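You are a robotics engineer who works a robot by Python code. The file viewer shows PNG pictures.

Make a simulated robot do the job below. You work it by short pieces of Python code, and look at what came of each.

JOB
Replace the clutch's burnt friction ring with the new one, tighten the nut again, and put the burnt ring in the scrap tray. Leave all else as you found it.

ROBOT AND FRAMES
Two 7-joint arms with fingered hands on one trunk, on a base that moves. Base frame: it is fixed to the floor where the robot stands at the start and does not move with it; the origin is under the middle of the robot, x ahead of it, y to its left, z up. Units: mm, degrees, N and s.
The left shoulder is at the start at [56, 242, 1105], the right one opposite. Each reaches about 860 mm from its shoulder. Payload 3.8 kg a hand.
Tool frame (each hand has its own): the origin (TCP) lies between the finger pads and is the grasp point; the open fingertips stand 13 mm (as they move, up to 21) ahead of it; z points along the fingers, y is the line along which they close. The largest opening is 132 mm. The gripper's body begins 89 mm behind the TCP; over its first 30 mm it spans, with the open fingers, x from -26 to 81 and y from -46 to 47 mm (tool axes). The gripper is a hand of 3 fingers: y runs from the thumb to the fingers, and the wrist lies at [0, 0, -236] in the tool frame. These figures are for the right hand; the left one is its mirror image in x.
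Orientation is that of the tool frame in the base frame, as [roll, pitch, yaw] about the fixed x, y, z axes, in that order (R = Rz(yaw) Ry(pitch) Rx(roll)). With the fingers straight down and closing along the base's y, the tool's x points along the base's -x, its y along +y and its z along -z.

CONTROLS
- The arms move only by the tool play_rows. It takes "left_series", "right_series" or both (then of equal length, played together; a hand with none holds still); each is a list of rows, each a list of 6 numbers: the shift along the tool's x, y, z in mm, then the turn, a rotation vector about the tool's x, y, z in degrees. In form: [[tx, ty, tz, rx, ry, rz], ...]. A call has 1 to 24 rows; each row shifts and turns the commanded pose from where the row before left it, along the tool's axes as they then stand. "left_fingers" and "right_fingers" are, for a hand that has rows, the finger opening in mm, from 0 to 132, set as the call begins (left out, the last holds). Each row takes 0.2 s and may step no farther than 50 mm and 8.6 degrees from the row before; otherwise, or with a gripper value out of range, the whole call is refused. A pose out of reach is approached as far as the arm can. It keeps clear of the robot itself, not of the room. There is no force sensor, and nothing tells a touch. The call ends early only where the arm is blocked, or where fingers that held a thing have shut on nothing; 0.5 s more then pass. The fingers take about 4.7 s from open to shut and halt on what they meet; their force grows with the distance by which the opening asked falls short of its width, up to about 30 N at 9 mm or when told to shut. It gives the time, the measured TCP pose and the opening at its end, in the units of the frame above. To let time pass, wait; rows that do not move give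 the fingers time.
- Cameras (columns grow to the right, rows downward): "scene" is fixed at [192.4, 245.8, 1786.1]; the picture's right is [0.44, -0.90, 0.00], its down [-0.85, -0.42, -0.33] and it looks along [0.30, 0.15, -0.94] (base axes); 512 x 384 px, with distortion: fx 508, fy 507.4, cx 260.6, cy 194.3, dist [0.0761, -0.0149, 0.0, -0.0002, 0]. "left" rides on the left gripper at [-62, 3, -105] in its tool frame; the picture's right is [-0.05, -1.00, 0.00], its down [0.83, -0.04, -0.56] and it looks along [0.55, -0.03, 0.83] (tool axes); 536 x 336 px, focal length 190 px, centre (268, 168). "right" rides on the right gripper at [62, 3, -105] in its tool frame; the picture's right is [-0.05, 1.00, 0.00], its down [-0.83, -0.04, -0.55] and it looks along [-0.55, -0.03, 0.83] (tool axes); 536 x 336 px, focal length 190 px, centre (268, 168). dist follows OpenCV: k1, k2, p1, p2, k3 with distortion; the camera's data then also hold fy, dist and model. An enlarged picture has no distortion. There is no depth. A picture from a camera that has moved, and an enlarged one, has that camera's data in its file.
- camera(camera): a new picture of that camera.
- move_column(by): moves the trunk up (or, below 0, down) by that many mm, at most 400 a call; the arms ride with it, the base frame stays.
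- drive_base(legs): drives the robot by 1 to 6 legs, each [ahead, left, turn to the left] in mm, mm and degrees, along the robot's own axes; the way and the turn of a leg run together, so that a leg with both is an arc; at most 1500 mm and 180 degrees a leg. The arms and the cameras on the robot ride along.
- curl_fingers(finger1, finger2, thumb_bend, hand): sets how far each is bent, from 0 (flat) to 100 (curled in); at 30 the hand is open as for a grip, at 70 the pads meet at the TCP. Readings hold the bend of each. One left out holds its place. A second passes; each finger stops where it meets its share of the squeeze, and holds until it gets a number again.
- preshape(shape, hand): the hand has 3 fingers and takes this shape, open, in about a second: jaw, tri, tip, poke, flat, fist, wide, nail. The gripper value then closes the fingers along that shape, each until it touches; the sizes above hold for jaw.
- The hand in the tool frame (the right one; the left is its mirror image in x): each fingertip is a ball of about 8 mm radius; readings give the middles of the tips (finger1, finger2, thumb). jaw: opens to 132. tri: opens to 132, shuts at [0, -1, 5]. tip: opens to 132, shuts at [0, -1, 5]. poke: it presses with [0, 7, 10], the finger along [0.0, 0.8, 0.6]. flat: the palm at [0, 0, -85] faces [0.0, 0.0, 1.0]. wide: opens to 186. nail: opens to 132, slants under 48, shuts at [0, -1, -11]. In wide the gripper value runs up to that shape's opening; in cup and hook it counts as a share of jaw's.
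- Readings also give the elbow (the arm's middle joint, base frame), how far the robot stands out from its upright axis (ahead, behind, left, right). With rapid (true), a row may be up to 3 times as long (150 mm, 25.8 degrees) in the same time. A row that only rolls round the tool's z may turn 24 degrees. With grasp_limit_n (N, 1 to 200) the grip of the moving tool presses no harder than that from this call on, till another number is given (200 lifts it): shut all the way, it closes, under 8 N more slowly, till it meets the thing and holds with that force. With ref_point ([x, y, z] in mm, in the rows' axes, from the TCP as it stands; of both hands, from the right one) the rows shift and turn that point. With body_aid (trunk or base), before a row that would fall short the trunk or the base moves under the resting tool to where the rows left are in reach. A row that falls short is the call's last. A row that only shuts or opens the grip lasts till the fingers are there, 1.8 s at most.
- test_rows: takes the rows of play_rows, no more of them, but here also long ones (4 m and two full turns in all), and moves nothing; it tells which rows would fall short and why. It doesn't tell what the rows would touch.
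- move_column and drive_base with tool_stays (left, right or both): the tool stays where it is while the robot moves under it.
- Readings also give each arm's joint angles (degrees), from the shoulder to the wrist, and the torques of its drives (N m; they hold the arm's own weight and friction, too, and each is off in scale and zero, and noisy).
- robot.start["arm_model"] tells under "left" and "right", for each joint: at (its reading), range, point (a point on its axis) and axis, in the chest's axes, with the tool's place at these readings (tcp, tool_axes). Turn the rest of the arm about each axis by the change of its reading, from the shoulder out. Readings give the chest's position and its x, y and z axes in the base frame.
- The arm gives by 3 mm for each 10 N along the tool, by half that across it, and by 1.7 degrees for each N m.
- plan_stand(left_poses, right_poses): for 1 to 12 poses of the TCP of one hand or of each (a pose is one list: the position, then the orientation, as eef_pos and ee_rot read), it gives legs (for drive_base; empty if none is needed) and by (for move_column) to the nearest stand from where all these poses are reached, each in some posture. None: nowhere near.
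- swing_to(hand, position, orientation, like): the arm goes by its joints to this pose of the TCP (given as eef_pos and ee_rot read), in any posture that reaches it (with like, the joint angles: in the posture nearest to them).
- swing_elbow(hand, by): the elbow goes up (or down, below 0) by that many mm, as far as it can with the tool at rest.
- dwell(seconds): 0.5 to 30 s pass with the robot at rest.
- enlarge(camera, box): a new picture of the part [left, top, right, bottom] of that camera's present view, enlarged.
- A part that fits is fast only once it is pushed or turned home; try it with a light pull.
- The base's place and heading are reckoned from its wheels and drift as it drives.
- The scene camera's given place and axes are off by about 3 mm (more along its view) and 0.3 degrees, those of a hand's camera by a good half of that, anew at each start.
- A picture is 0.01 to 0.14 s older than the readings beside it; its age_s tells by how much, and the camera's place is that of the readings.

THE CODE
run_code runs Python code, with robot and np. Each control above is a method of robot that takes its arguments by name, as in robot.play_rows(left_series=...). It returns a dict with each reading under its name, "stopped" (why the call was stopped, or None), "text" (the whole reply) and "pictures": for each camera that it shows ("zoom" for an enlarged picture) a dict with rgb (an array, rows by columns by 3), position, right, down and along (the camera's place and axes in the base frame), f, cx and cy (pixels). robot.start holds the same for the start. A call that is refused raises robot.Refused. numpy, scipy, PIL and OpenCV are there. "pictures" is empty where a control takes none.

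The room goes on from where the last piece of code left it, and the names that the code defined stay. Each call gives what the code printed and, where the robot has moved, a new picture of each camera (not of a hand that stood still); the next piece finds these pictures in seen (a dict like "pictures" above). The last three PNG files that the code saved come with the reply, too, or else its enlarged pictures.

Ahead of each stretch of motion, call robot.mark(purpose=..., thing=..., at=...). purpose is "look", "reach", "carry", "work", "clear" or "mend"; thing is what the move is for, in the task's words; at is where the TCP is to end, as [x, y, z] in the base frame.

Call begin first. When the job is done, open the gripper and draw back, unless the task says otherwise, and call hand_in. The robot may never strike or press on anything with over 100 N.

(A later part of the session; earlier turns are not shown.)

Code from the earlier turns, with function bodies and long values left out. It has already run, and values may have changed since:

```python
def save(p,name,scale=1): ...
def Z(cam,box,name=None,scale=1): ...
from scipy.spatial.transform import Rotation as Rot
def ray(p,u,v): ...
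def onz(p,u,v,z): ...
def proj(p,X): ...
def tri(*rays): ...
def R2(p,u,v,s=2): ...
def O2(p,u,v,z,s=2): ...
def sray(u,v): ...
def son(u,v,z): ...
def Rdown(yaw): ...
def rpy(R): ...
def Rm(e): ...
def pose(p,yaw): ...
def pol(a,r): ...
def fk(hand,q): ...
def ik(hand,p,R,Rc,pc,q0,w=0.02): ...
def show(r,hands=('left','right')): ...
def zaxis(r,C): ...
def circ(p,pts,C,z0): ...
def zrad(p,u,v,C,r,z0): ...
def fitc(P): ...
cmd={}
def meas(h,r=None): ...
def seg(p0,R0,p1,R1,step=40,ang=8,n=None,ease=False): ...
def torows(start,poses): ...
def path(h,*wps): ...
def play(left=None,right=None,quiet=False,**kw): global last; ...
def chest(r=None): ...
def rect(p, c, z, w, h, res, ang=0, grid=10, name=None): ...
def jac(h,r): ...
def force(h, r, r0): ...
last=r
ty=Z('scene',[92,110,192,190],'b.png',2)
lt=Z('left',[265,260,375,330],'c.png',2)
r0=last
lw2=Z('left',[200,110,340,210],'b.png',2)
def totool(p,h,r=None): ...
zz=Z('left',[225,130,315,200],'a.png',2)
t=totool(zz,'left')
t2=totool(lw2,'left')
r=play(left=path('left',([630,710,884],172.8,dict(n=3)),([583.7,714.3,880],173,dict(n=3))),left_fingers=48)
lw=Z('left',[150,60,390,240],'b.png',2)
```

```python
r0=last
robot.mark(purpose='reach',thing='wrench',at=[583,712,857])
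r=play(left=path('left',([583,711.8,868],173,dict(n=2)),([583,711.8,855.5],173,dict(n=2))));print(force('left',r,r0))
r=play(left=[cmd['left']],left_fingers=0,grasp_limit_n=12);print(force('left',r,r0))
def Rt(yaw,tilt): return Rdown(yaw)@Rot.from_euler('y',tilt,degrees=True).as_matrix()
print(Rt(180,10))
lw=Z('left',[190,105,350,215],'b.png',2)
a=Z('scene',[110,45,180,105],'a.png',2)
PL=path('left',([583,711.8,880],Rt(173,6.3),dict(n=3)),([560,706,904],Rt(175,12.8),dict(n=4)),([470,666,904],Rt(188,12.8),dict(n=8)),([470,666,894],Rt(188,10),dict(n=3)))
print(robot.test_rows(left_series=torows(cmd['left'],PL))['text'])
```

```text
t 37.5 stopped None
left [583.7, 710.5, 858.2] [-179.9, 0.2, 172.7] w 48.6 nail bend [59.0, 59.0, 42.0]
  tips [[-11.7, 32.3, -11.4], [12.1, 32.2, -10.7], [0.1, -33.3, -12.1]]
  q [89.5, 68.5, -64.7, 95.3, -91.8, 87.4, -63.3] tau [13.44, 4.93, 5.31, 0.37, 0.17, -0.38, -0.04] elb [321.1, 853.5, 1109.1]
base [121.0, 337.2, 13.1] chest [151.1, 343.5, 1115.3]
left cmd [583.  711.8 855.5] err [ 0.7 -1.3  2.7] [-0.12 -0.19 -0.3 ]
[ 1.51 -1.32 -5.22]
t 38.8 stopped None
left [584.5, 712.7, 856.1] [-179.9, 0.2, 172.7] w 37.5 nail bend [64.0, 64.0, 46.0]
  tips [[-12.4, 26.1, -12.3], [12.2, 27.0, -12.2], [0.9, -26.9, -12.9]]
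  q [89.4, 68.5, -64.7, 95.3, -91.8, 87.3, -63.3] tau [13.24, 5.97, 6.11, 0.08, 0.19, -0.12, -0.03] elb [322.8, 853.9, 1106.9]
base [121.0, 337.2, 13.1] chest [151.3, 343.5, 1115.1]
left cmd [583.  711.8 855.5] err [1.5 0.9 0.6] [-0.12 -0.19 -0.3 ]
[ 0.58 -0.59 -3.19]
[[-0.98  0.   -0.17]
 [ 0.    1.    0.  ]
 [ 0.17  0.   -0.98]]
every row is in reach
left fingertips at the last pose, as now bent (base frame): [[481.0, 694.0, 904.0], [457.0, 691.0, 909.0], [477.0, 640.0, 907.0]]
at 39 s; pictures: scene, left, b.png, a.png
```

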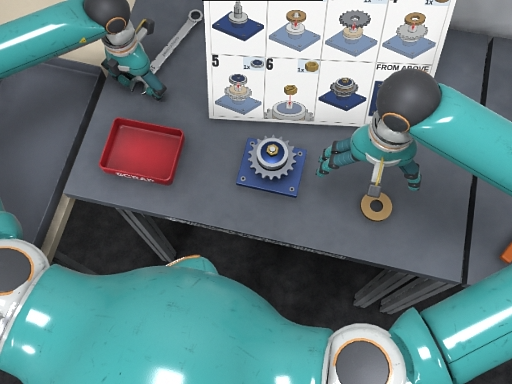

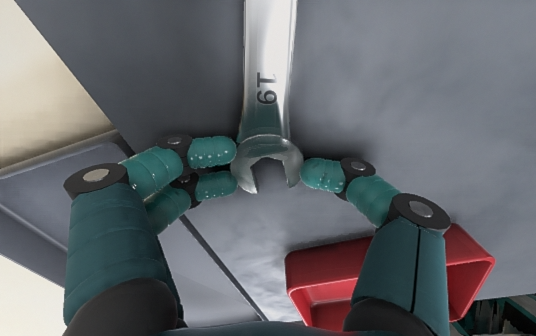

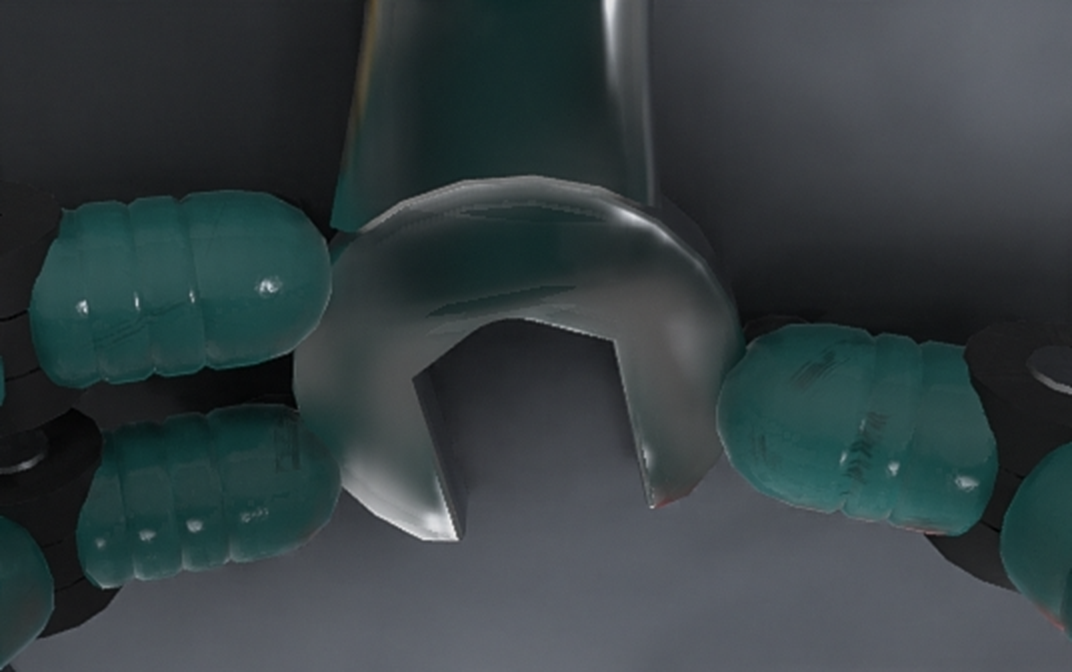

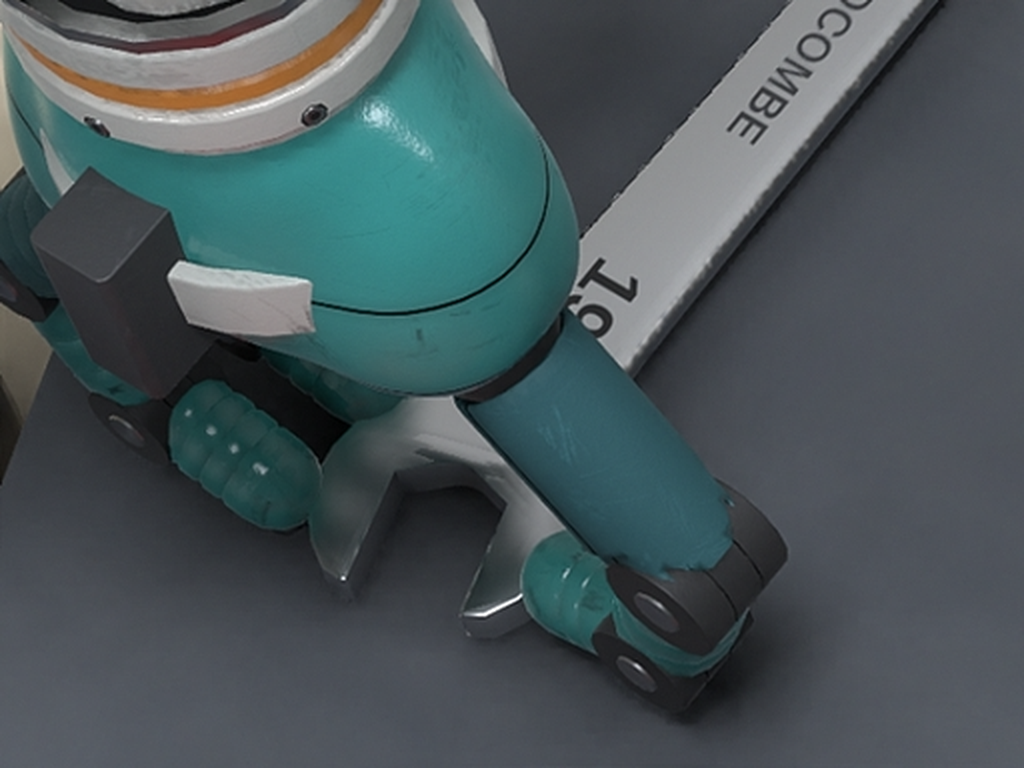

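```python
robot.mark(purpose='carry',thing='wrench',at=[470,666,894])
r=play(left=PL[:7])
if not r['stopped'] and r['left_width']>35:
    r=play(left=PL[7:])
lw=Z('left',[170,60,370,215],'b.png',2)
a=Z('scene',[90,30,220,170],'a.png',2)
```

```text
t 40.5 stopped None
left [560.6, 706.3, 902.9] [-179.9, -12.9, 174.7] w 36.1 nail bend [64.0, 64.0, 46.0]
  tips [[-12.4, 25.8, -10.5], [11.8, 25.9, -11.5], [0.2, -27.5, -12.1]]
  q [96.3, 64.7, -65.4, 88.3, -83.1, 103.1, -62.2] tau [15.87, 6.12, 7.27, 0.32, 0.19, 0.35, 0.06] elb [345.0, 835.7, 1124.6]
base [121.0, 337.2, 13.1] chest [151.5, 343.5, 1115.2]
left cmd [560. 706. 904.] err [ 0.6  0.3 -1.1] [-0.09  0.11 -0.28]
t 43.0 stopped None
left [470.7, 664.7, 895.2] [-179.7, -10.1, -172.0] w 36.1 nail bend [64.0, 64.0, 46.0]
  tips [[-12.4, 25.8, -10.5], [11.8, 25.9, -11.5], [0.2, -27.5, -12.1]]
  q [91.2, 76.4, -63.5, 115.7, -79.0, 94.1, -34.1] tau [12.74, 6.33, 7.07, -0.03, 0.16, -0.01, 0.02] elb [288.9, 870.6, 1132.7]
base [121.0, 337.2, 13.1] chest [150.9, 343.9, 1114.3]
left cmd [470. 666. 894.] err [ 0.7 -1.3  1.2] [-0.31  0.06  0.05]
at 43 s; pictures: scene, left, b.png, a.png
```

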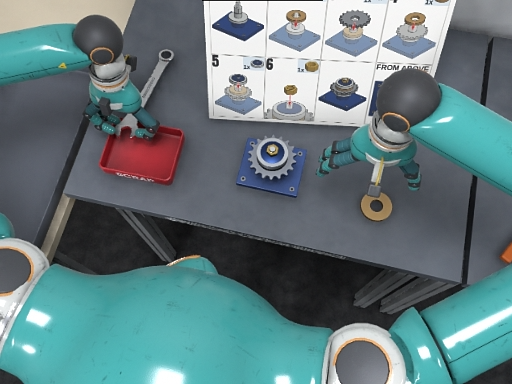

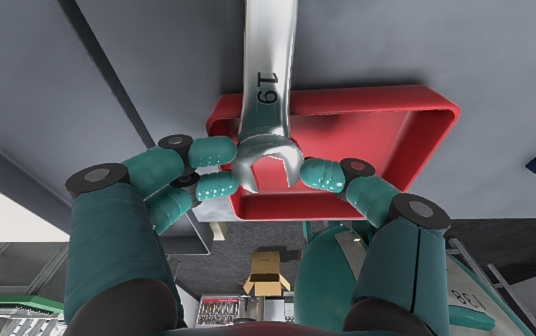

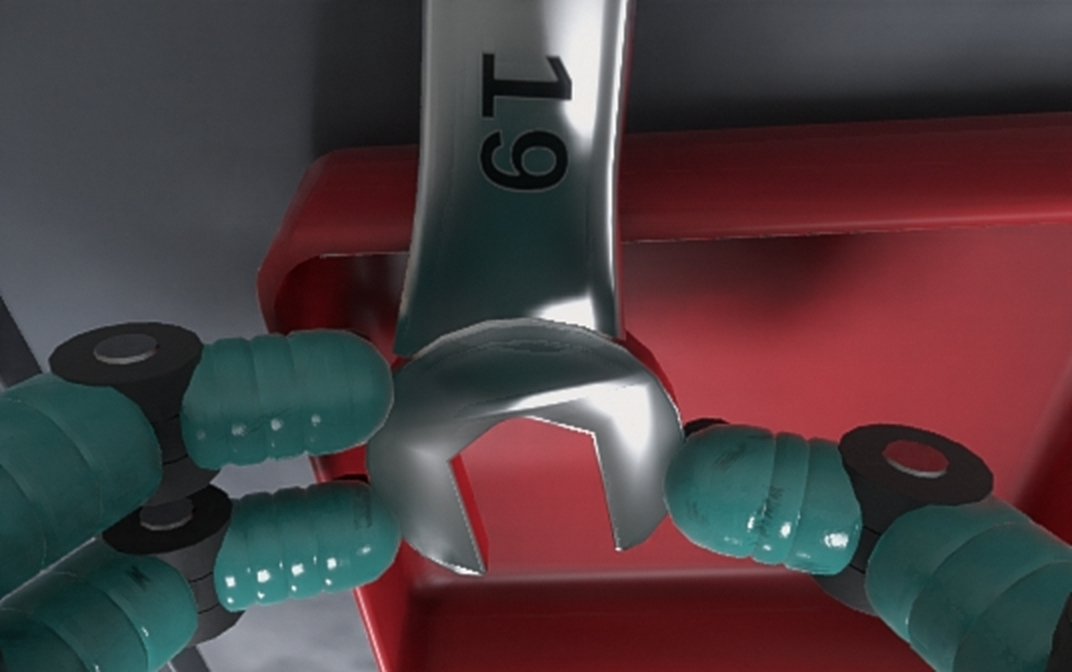

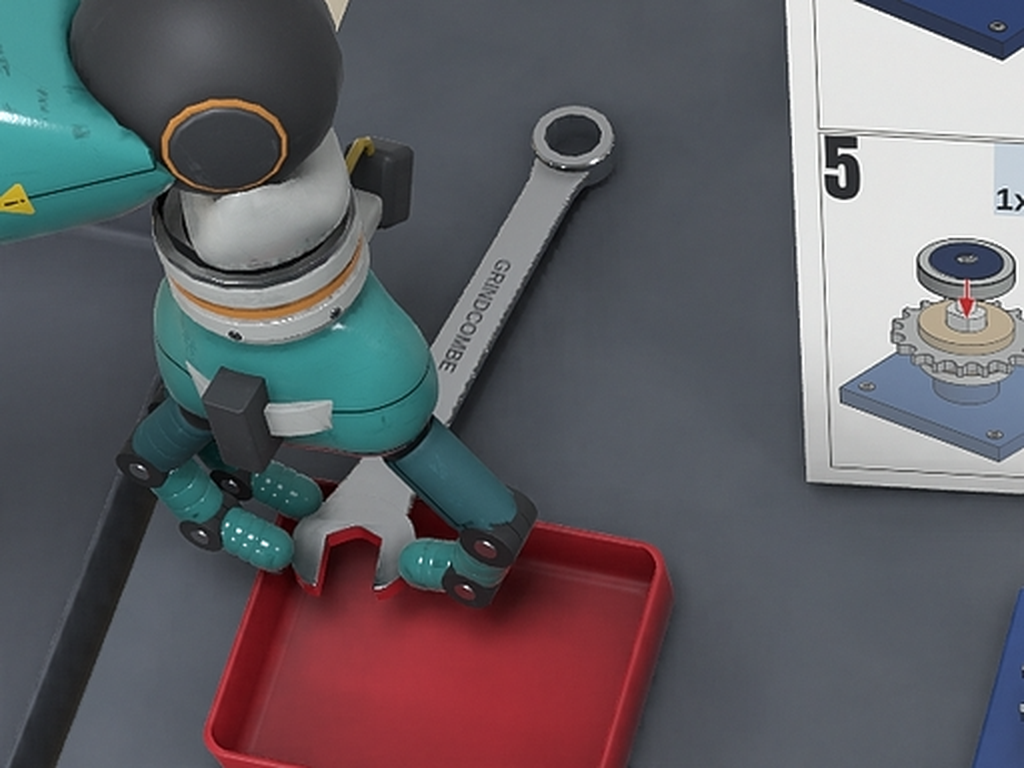

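```python
pH,RH=cmd['left']
G=pH+RH@np.array([-118,0,-9.5]);print(G)
robot.mark(purpose='reach',thing='wrench',at=[float(x) for x in G])
r=play(left=[cmd['left']]*3+path('left',(pH+RH@np.array([-10,0,-25]),None,dict(n=2)),(pH+RH@np.array([-118,0,-50]),None,dict(n=3))),left_fingers=48,quiet=True)
r=robot.preshape(shape='jaw',hand='left');last=r
r=play(left=path('left',(G+RH@np.array([0,0,-22]),None,dict(n=12))),left_fingers=30)
def rectT(p,c,ex,ey,w,h,res,grid=10,name=None):
    q=dict(p);R=np.array([ex,ey,np.cross(ex,ey)])
    q['position']=R@(np.array(p['position'])-c)
    for k in ('right','down','along'): q[k]=R@np.array(p[k])
    return rect(q,[0,0],0,w,h,res,0,grid,name)
lw=Z('left',[130,0,400,290]);rectT(lw,G+RH@[0,0,-1.5],-RH[:,0],RH[:,1],300,70,0.23,name='a.png')
a=Z('scene',[90,30,220,170],'b.png',2)
```

```text
[586.71 682.4  882.87]
t 49.5 stopped None
left [590.5, 682.9, 906.1] [-179.8, -10.1, -172.1] w 28.6 jaw bend [61.0, 61.0, 61.0]
  tips [[-13.2, 23.1, 5.1], [11.5, 22.4, 5.0], [0.3, -23.8, 4.4]]
  q [97.7, 60.8, -64.8, 83.7, -83.4, 100.9, -49.5] tau [16.47, 5.55, 6.82, 0.17, 0.17, 0.16, 0.05] elb [363.2, 819.2, 1122.6]
base [121.0, 337.2, 13.1] chest [150.9, 343.8, 1114.3]
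left cmd [590.49 682.93 904.53] err [ 0.01 -0.03  1.57] [-0.21  0.07 -0.07]
at 50 s; pictures: scene, left, a.png, b.png
```

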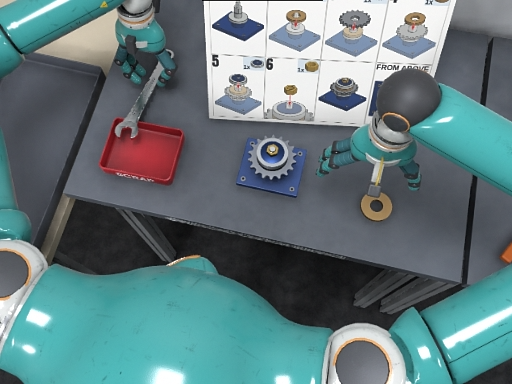

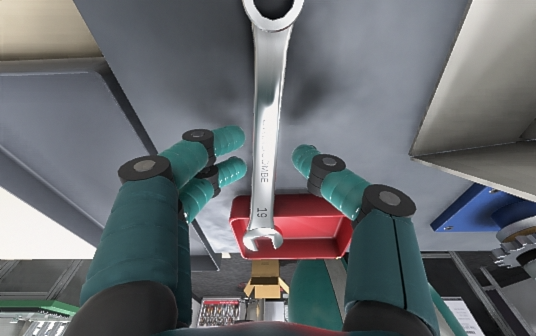

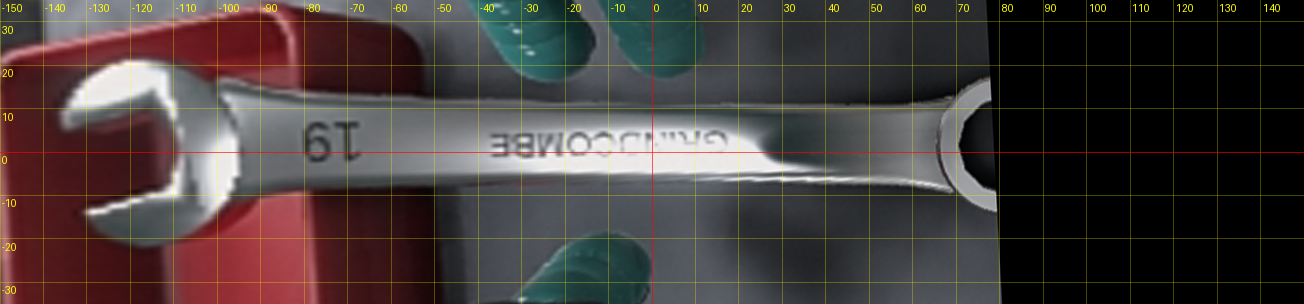

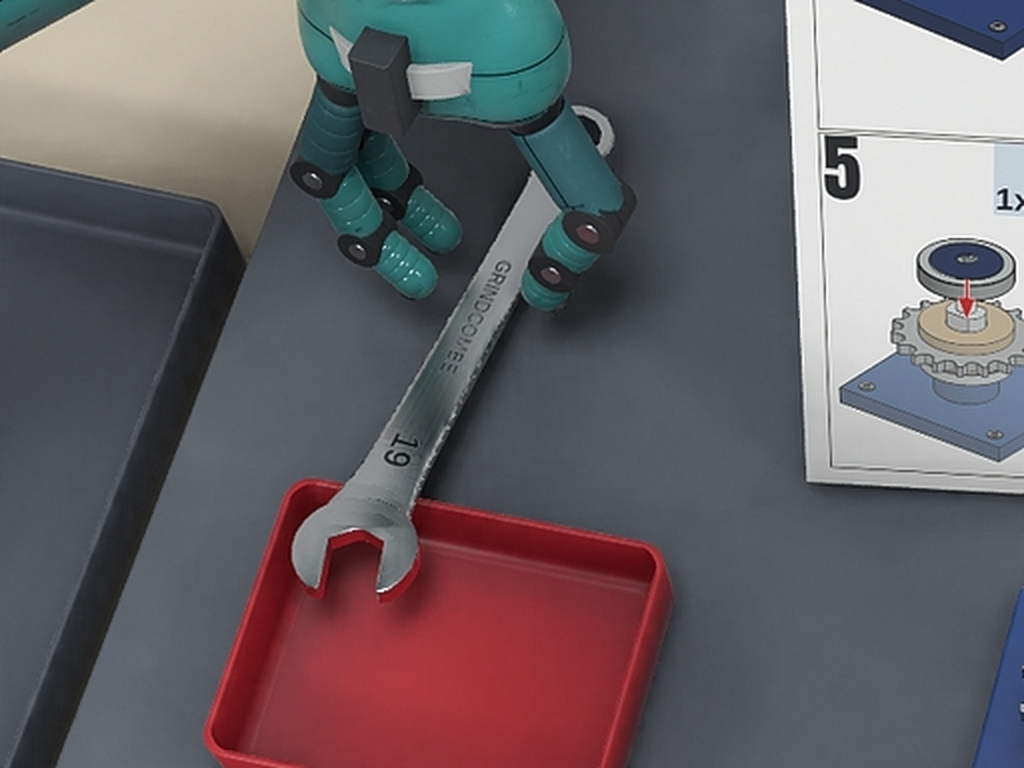

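```python
G2=G+RH@np.array([0,2.7,0.5]);r0=last
robot.mark(purpose='reach',thing='wrench',at=[float(x) for x in G2])
r=play(left=path('left',(G2+RH@np.array([0,0,-10]),None,dict(n=2)),(G2,None,dict(n=2))),quiet=True)
r=play(left=[cmd['left']],left_fingers=0,grasp_limit_n=22);print(force('left',r,r0))
lw2=Z('left',[200,100,340,200],'b.png',2)
a=Z('scene',[105,40,185,145],'a.png',2)
```

```text
t 52.1 stopped None
left [586.7, 684.9, 882.8] [-179.8, -10.1, -172.1] w 7.3 jaw bend [72.0, 72.0, 72.0]
  tips [[-11.6, 4.4, 0.9], [12.3, 5.7, 1.7], [-0.7, -0.9, -2.2]]
  q [95.3, 61.0, -65.3, 84.8, -84.7, 98.6, -49.6] tau [16.65, 6.89, 6.91, 0.2, 0.15, 0.19, 0.0] elb [359.4, 823.6, 1111.7]
base [121.0, 337.2, 13.1] chest [151.0, 343.9, 1114.2]
left cmd [586.25 685.06 882.37] err [ 0.45 -0.16  0.43] [-0.21  0.07 -0.07]
[-0.02  0.49  0.83]
at 52 s; pictures: scene, left, b.png, a.png
```

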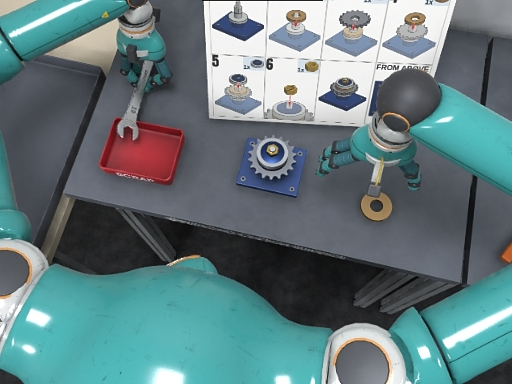

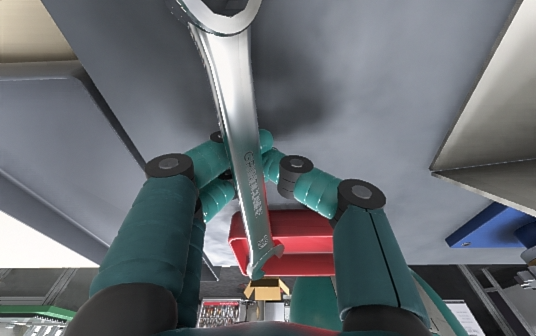

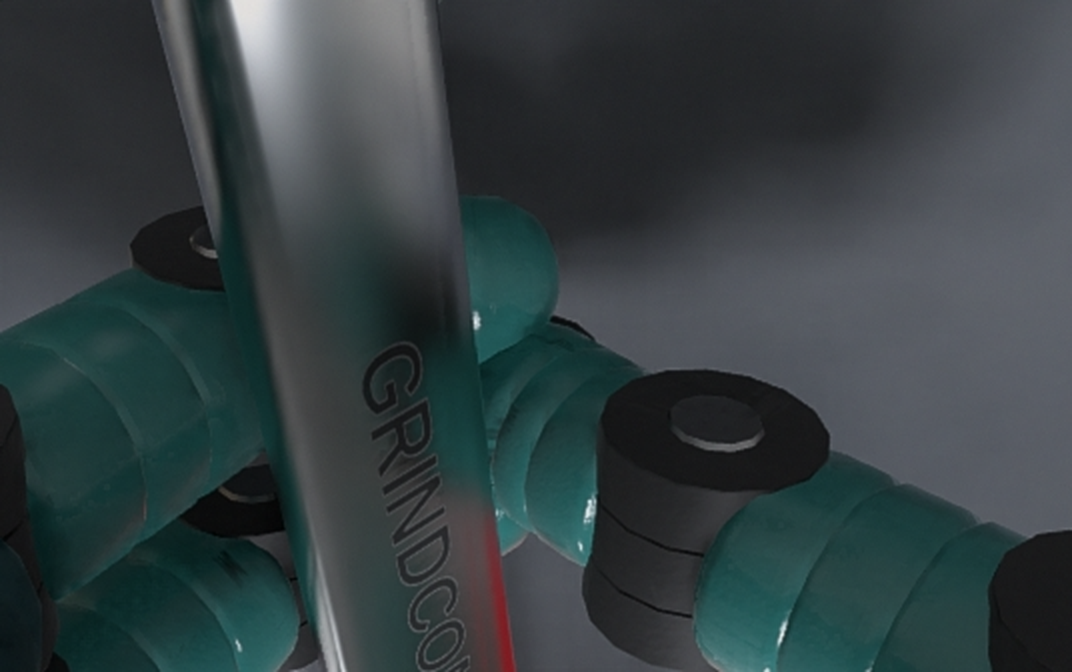

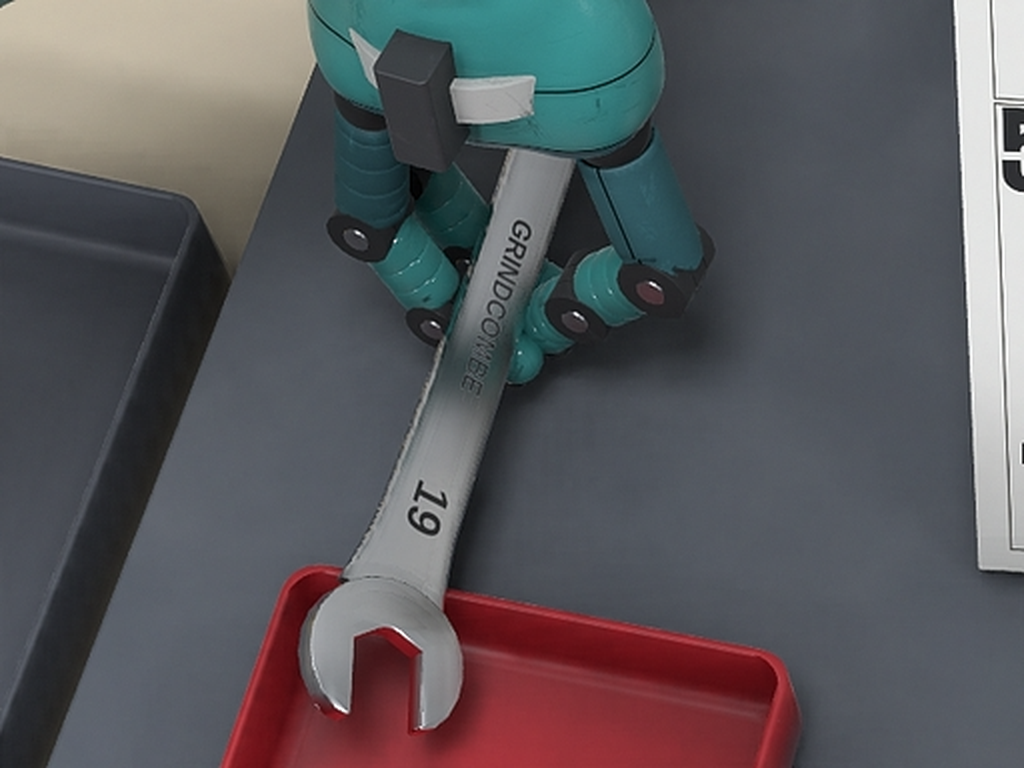

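```python
robot.mark(purpose='mend',thing='wrench',at=[float(x) for x in G2])
r=play(left=path('left',(G2+RH@np.array([0,0,3]),None,dict(n=7))),left_fingers=42)
lw=Z('left',[130,0,400,290]);rectT(lw,G+RH@[0,0,-1.5],-RH[:,0],RH[:,1],300,70,0.23,name='a.png')
sw=Z('scene',[100,40,200,145],'b.png',2)
```

```text
t 54.8 stopped None
left [585.4, 685.0, 879.9] [-179.8, -10.1, -172.1] w 44.3 jaw bend [57.0, 57.0, 56.0]
  tips [[-12.1, 29.6, 4.7], [11.7, 28.9, 4.9], [-0.2, -30.1, 4.5]]
  q [95.0, 61.0, -65.3, 85.0, -84.8, 98.3, -49.5] tau [15.94, 6.53, 6.87, 0.47, 0.2, 0.08, 0.03] elb [356.2, 823.9, 1112.8]
base [121.0, 337.2, 13.1] chest [150.9, 343.8, 1114.3]
left cmd [585.73 684.99 879.42] err [-0.33  0.01  0.48] [-0.21  0.07 -0.07]
at 55 s; pictures: scene, left, a.png, b.png
```

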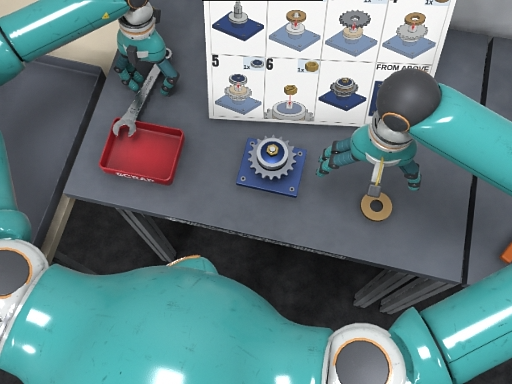

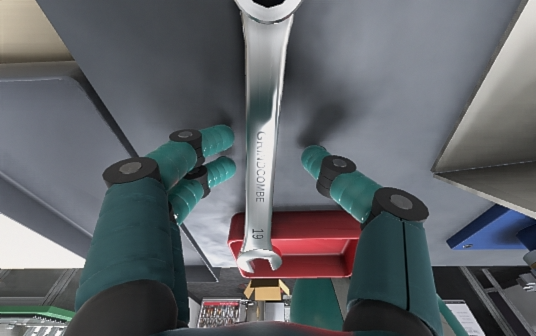

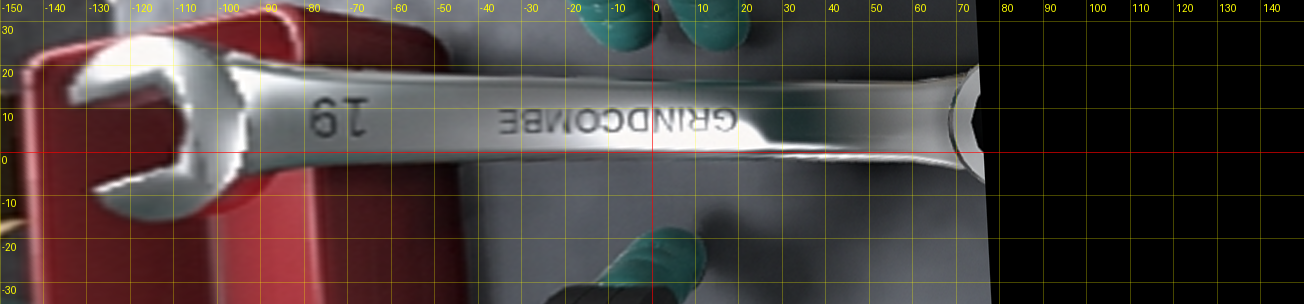

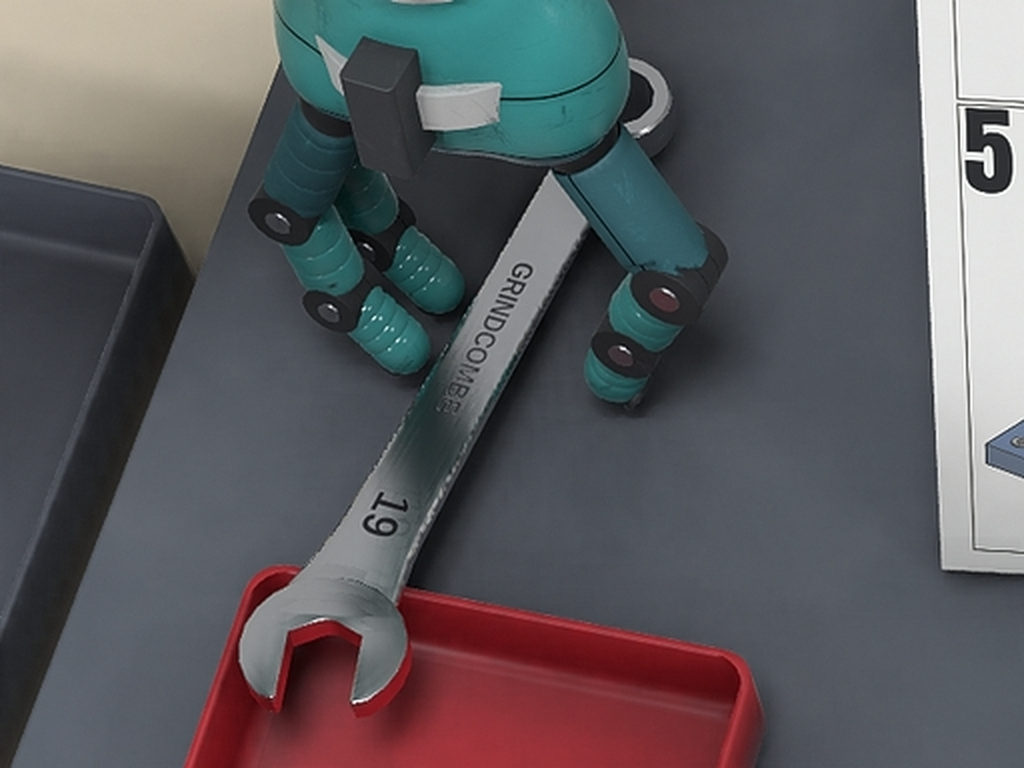

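```python
RC=G+RH@np.array([-85,7,1]);print(RC)
T=RC+Rdown(156)@np.array([0,-1.5,0])
robot.mark(purpose='reach',thing='wrench',at=[float(T[0]),float(T[1]),874])
r=play(left=path('left',(G+RH@np.array([-12,5,-25]),Rt(184,8),dict(n=2)),([T[0],T[1],897],156,dict(n=4))),left_fingers=39)
lw=Z('left',[190,70,350,180],'b.png',2);rect(lw,RC,875,80,80,0.1,8,name='a.png')
sw=Z('scene',[130,25,200,85],'c.png',2)
```

```text
[668.46 700.96 867.12]
t 56.5 stopped None
left [667.1, 700.9, 897.2] [-180.0, -0.2, 155.8] w 38.3 jaw bend [58.0, 58.0, 58.0]
  tips [[-11.7, 26.7, 4.6], [12.2, 27.5, 5.1], [0.0, -27.8, 4.0]]
  q [99.1, 55.1, -65.0, 71.1, -92.1, 93.5, -89.6] tau [17.68, 5.77, 6.67, 0.46, -0.01, -0.08, 0.04] elb [386.8, 794.9, 1116.9]
base [121.0, 337.2, 13.1] chest [151.0, 343.7, 1114.3]
left cmd [667.85 699.59 897.  ] err [-0.75  1.31  0.2 ] [ 0.08  0.18 -0.2 ]
at 56 s; pictures: scene, left, b.png, a.png, c.png
```

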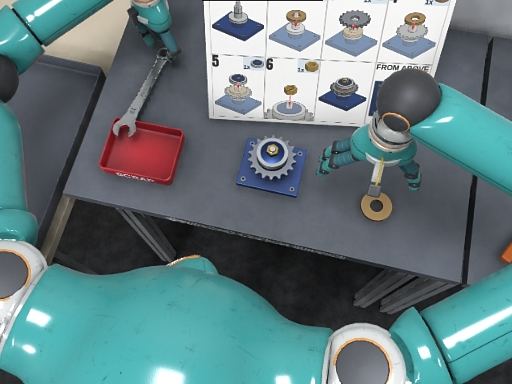

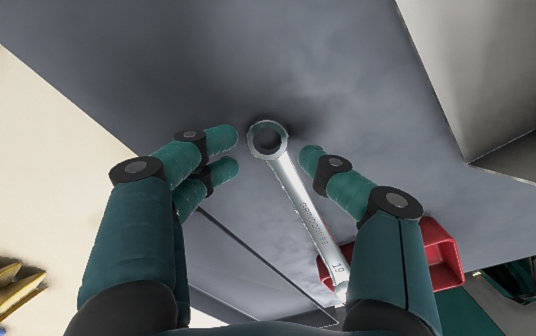

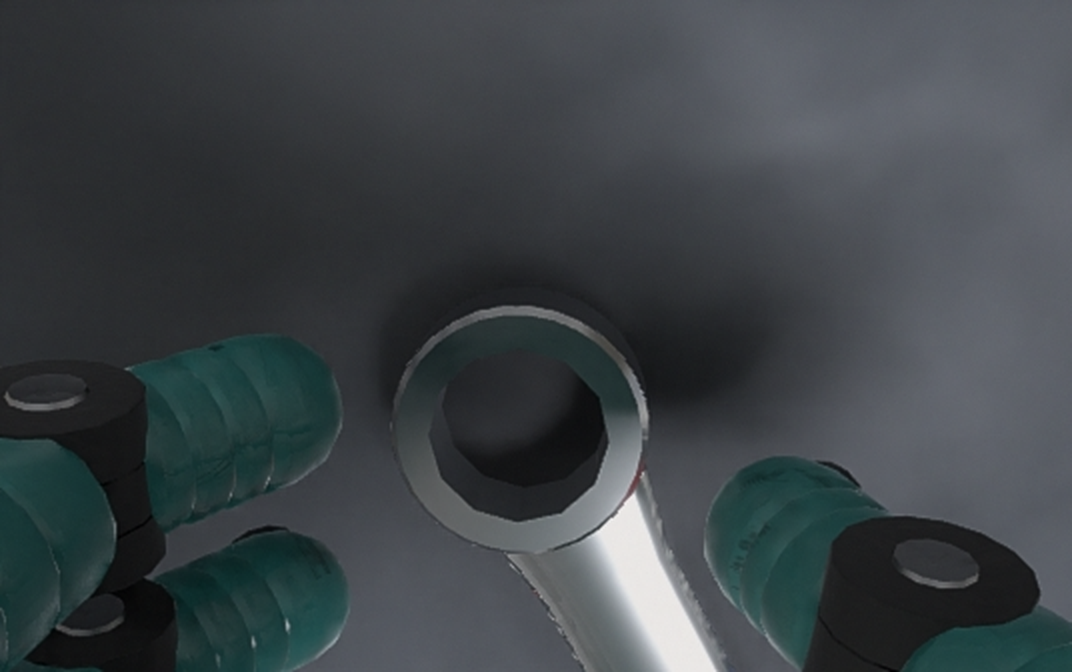

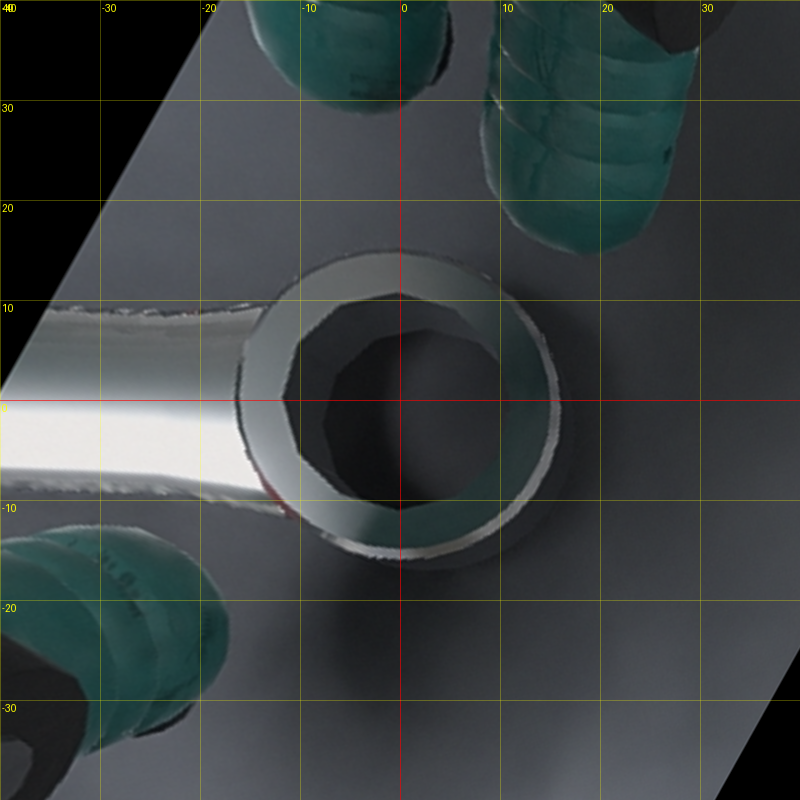

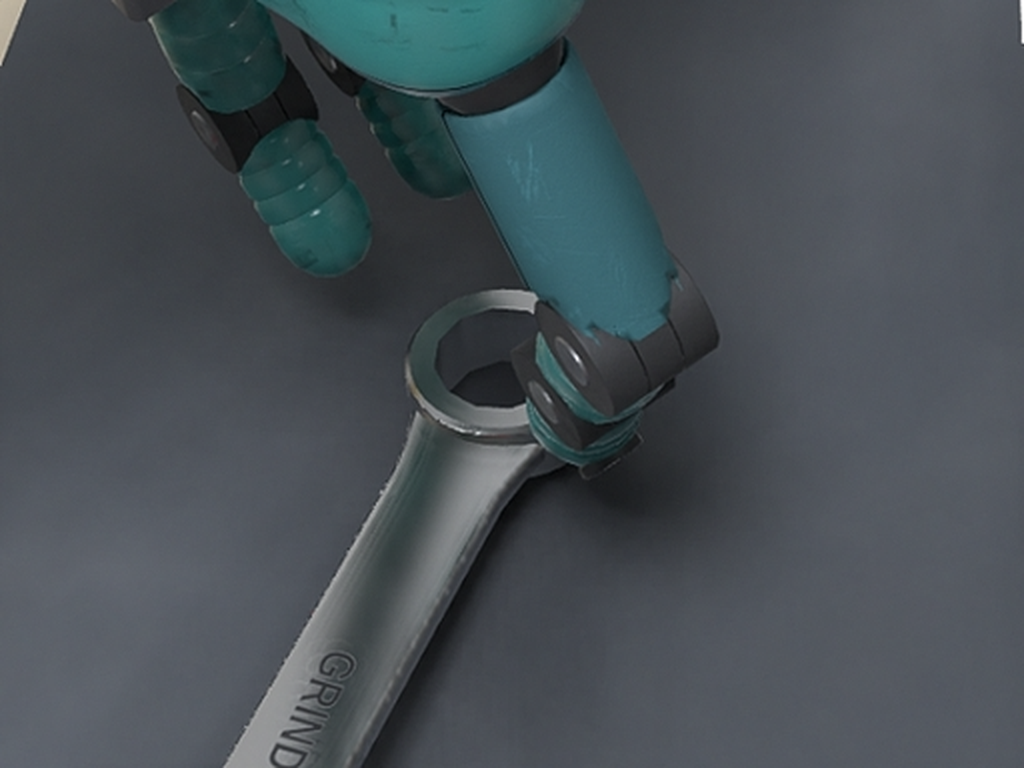

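```python
r0=last
robot.mark(purpose='reach',thing='wrench',at=[667,698,874])
r=play(left=path('left',([667.1,698.2,884],157,dict(n=2)),([667.1,698.2,873.7],157,dict(n=2))),quiet=True);print(force('left',r,r0))
r=play(left=[cmd['left']],left_fingers=0,grasp_limit_n=200);print(force('left',r,r0))
lw=Z('left',[200,100,340,200],'a.png',2)
if not r['stopped'] and r['left_width']>24:
    robot.mark(purpose='carry',thing='wrench',at=[667,698,890])
    r=play(left=path('left',([667.1,698.2,890],157,dict(n=4))));print(force('left',r,r0))
lw=Z('left',[200,100,340,200],'b.png',2)
sw=Z('scene',[100,30,200,145],'c.png',2)
```

```text
[-0.04 -0.13 -0.47]
t 59.0 stopped None
left [666.9, 697.5, 875.6] [180.0, 0.0, 156.6] w 22.0 jaw bend [64.0, 64.0, 64.0]
  tips [[-12.3, 19.4, 5.8], [11.6, 18.5, 5.2], [-0.3, -18.0, 2.6]]
  q [97.1, 54.6, -65.5, 71.6, -93.1, 91.4, -88.3] tau [17.81, 6.46, 6.98, 0.66, 0.05, -0.07, 0.02] elb [383.7, 797.9, 1104.4]
base [121.0, 337.2, 13.1] chest [150.9, 343.9, 1114.2]
left cmd [667.1 698.2 873.7] err [-0.2 -0.7  1.9] [ 0.  -0.  -0.4]
[-0.22 -0.05  0.87]
at 59 s; pictures: scene, left, a.png, b.png, c.png
```

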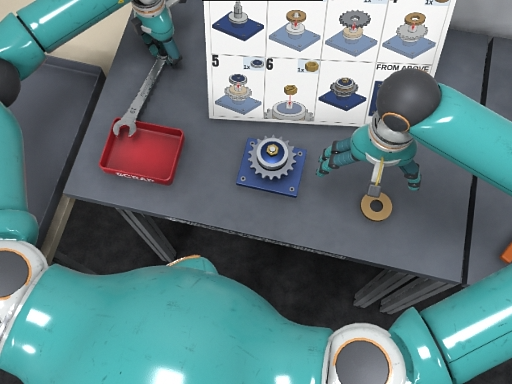

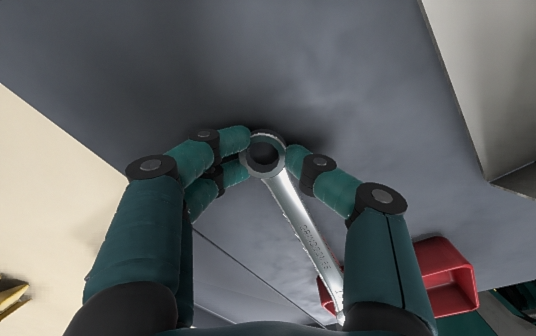

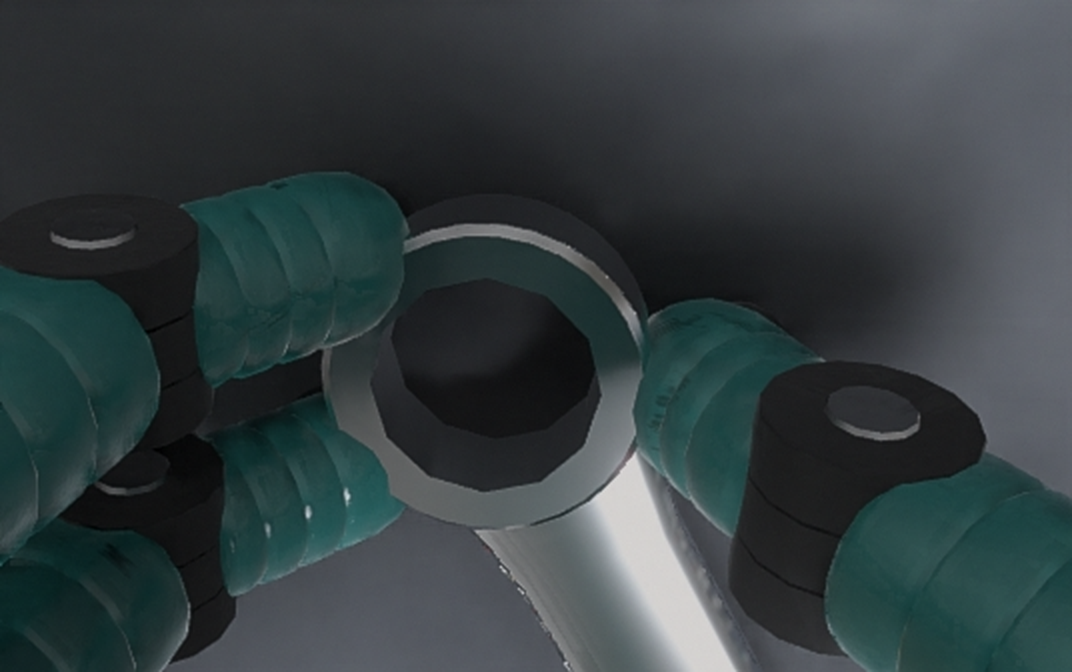

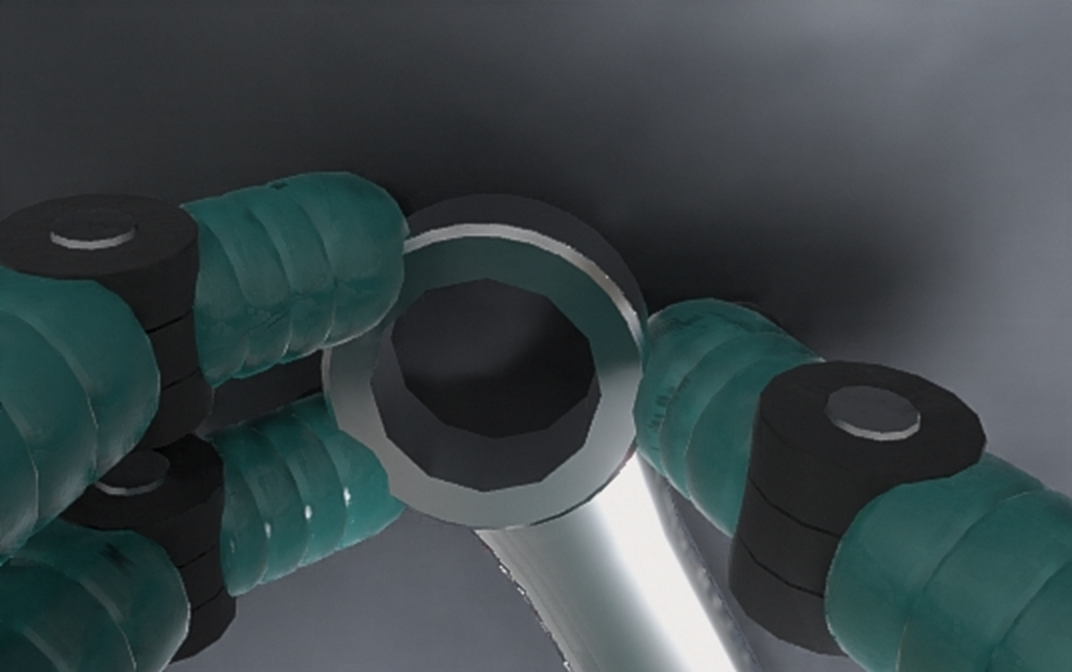

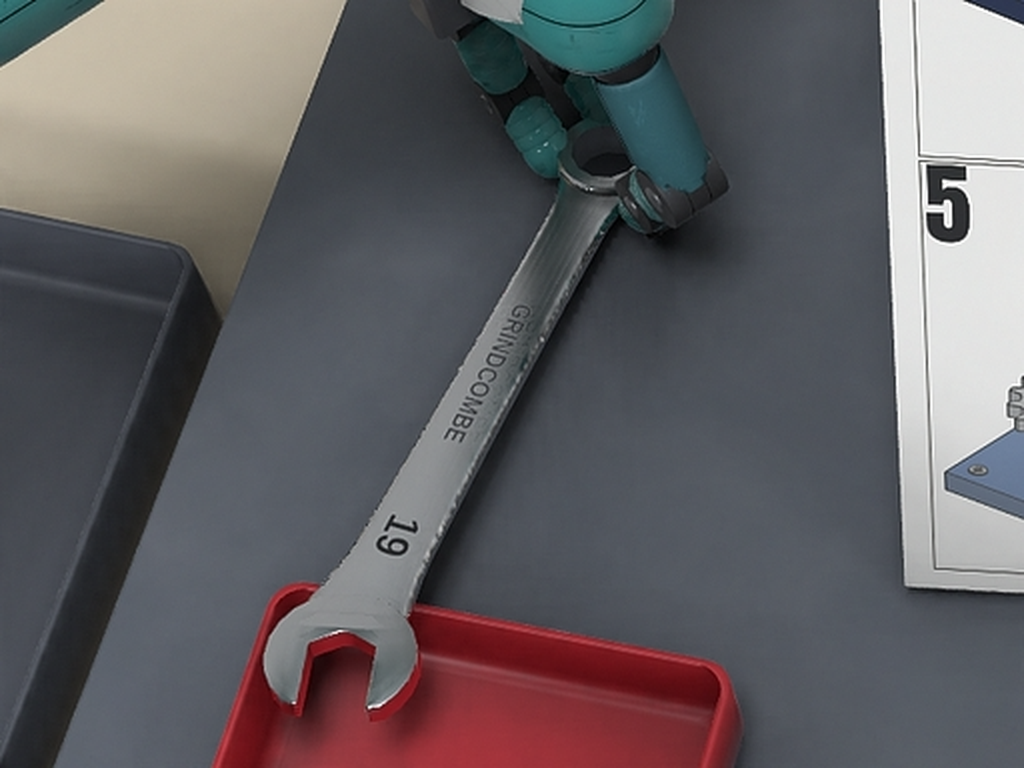

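```python
robot.mark(purpose='carry',thing='wrench',at=[667,698,892])
r=play(left=path('left',([667.1,698.2,892],157,dict(n=4))));print(force('left',r,r0))
lw=Z('left',[200,100,340,200],'b.png',2)
sw=Z('scene',[100,30,200,145],'c.png',2)
```

```text
t 60.1 stopped None
left [670.1, 698.1, 892.9] [179.9, 0.3, 156.5] w 21.6 jaw bend [64.0, 64.0, 64.0]
  tips [[-11.5, 18.1, 5.3], [11.6, 18.5, 5.2], [-0.3, -18.0, 2.6]]
  q [98.7, 54.9, -65.0, 71.3, -92.4, 93.0, -88.5] tau [18.53, 6.67, 6.55, 0.79, 0.15, 0.12, 0.0] elb [385.4, 798.0, 1116.5]
base [121.0, 337.2, 13.1] chest [151.0, 343.8, 1114.3]
left cmd [667.1 698.2 892. ] err [ 3.  -0.1  0.9] [-0.03 -0.32 -0.5 ]
[-1.15 -0.04  1.53]
at 60 s; pictures: scene, left, b.png, c.png
```

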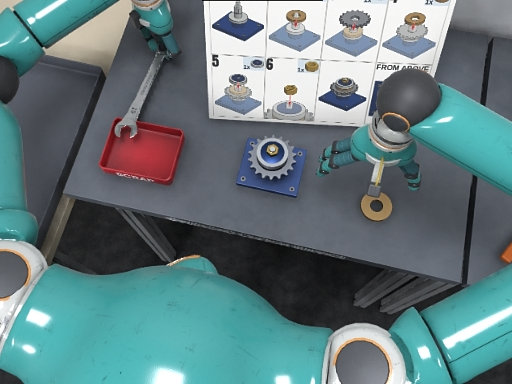

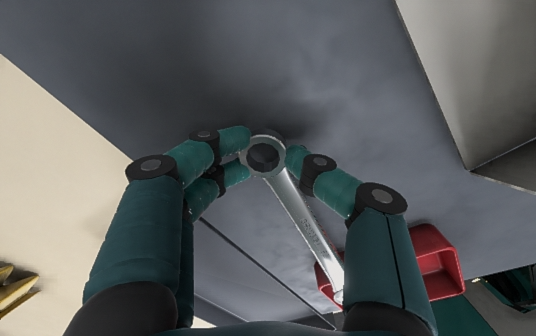

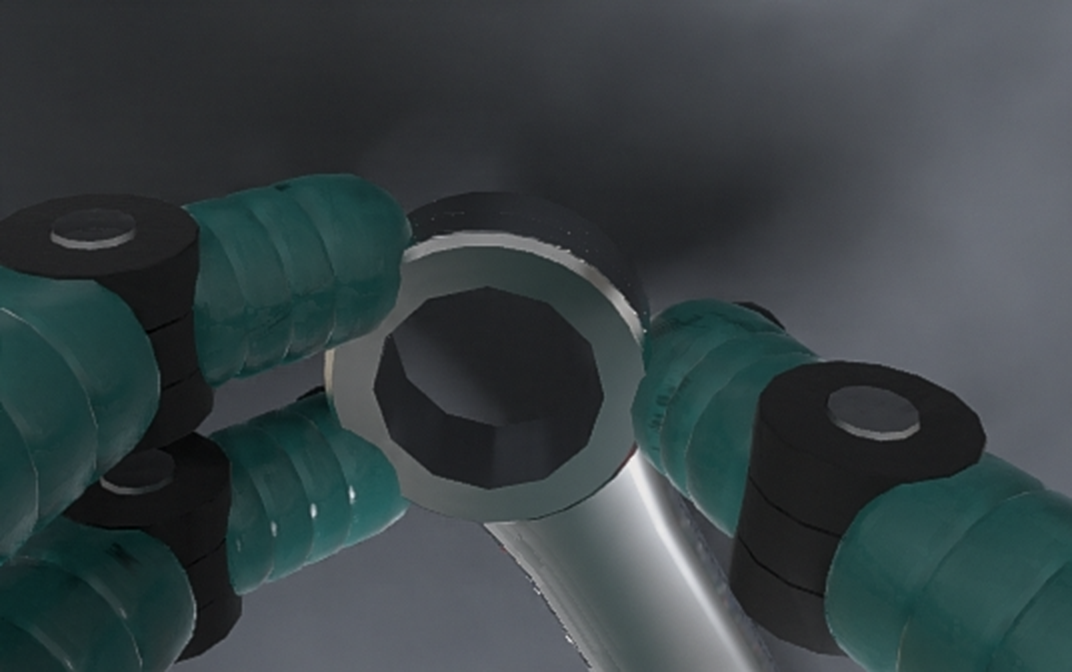

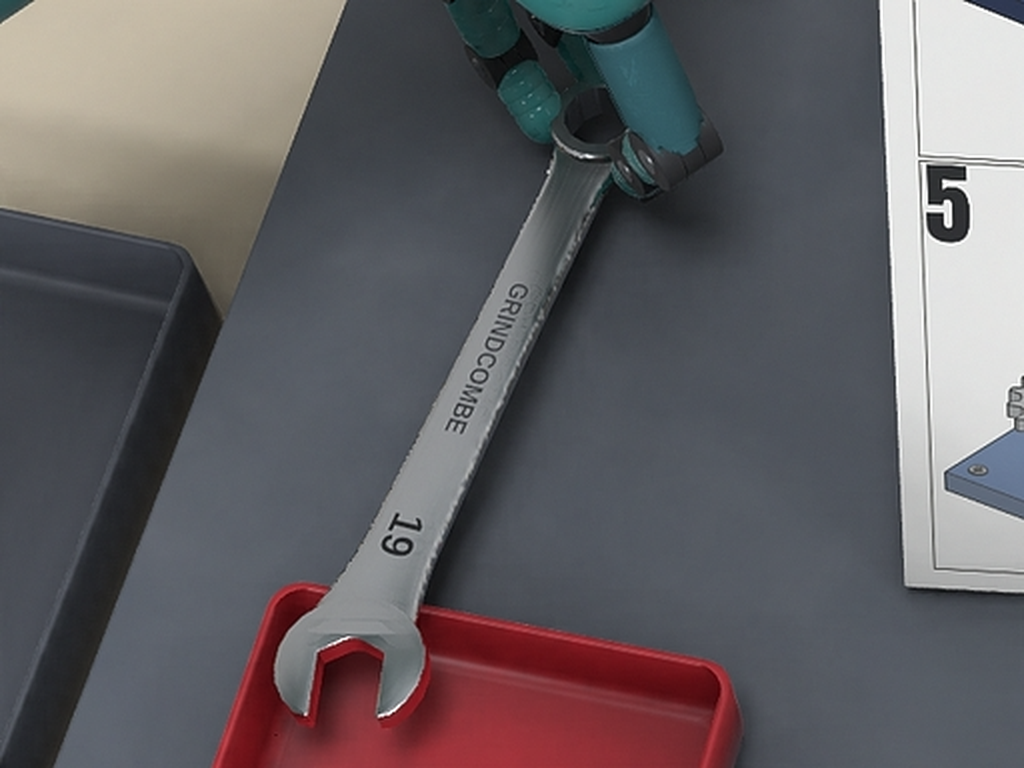

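```python
robot.mark(purpose='carry',thing='wrench',at=[667,698,915])
r=play(left=path('left',([666,698.2,915],157,dict(n=3))));print(force('left',r,r0))
lw=Z('left',[200,100,340,200],'b.png',2)
sw=Z('scene',[100,30,200,145],'c.png',2)
a=Z('left',[290,220,400,310],'a.png',2)
```

```text
t 61.2 stopped None
left [666.3, 697.8, 915.8] [179.8, 0.4, 156.6] w 21.5 jaw bend [64.0, 64.0, 64.0]
  tips [[-13.4, 17.8, 4.0], [11.9, 17.3, 4.7], [-0.3, -18.0, 2.6]]
  q [101.2, 55.9, -66.0, 71.6, -90.5, 94.2, -88.2] tau [18.04, 5.4, 6.78, -0.03, 0.2, 0.04, -0.02] elb [386.0, 796.4, 1130.5]
base [121.0, 337.2, 13.1] chest [148.7, 343.5, 1114.7]
left cmd [666.  698.2 915. ] err [ 0.3 -0.4  0.8] [ 0.03 -0.45 -0.4 ]
[-0.72 -0.42  0.63]
at 61 s; pictures: scene, left, b.png, c.png, a.png
```

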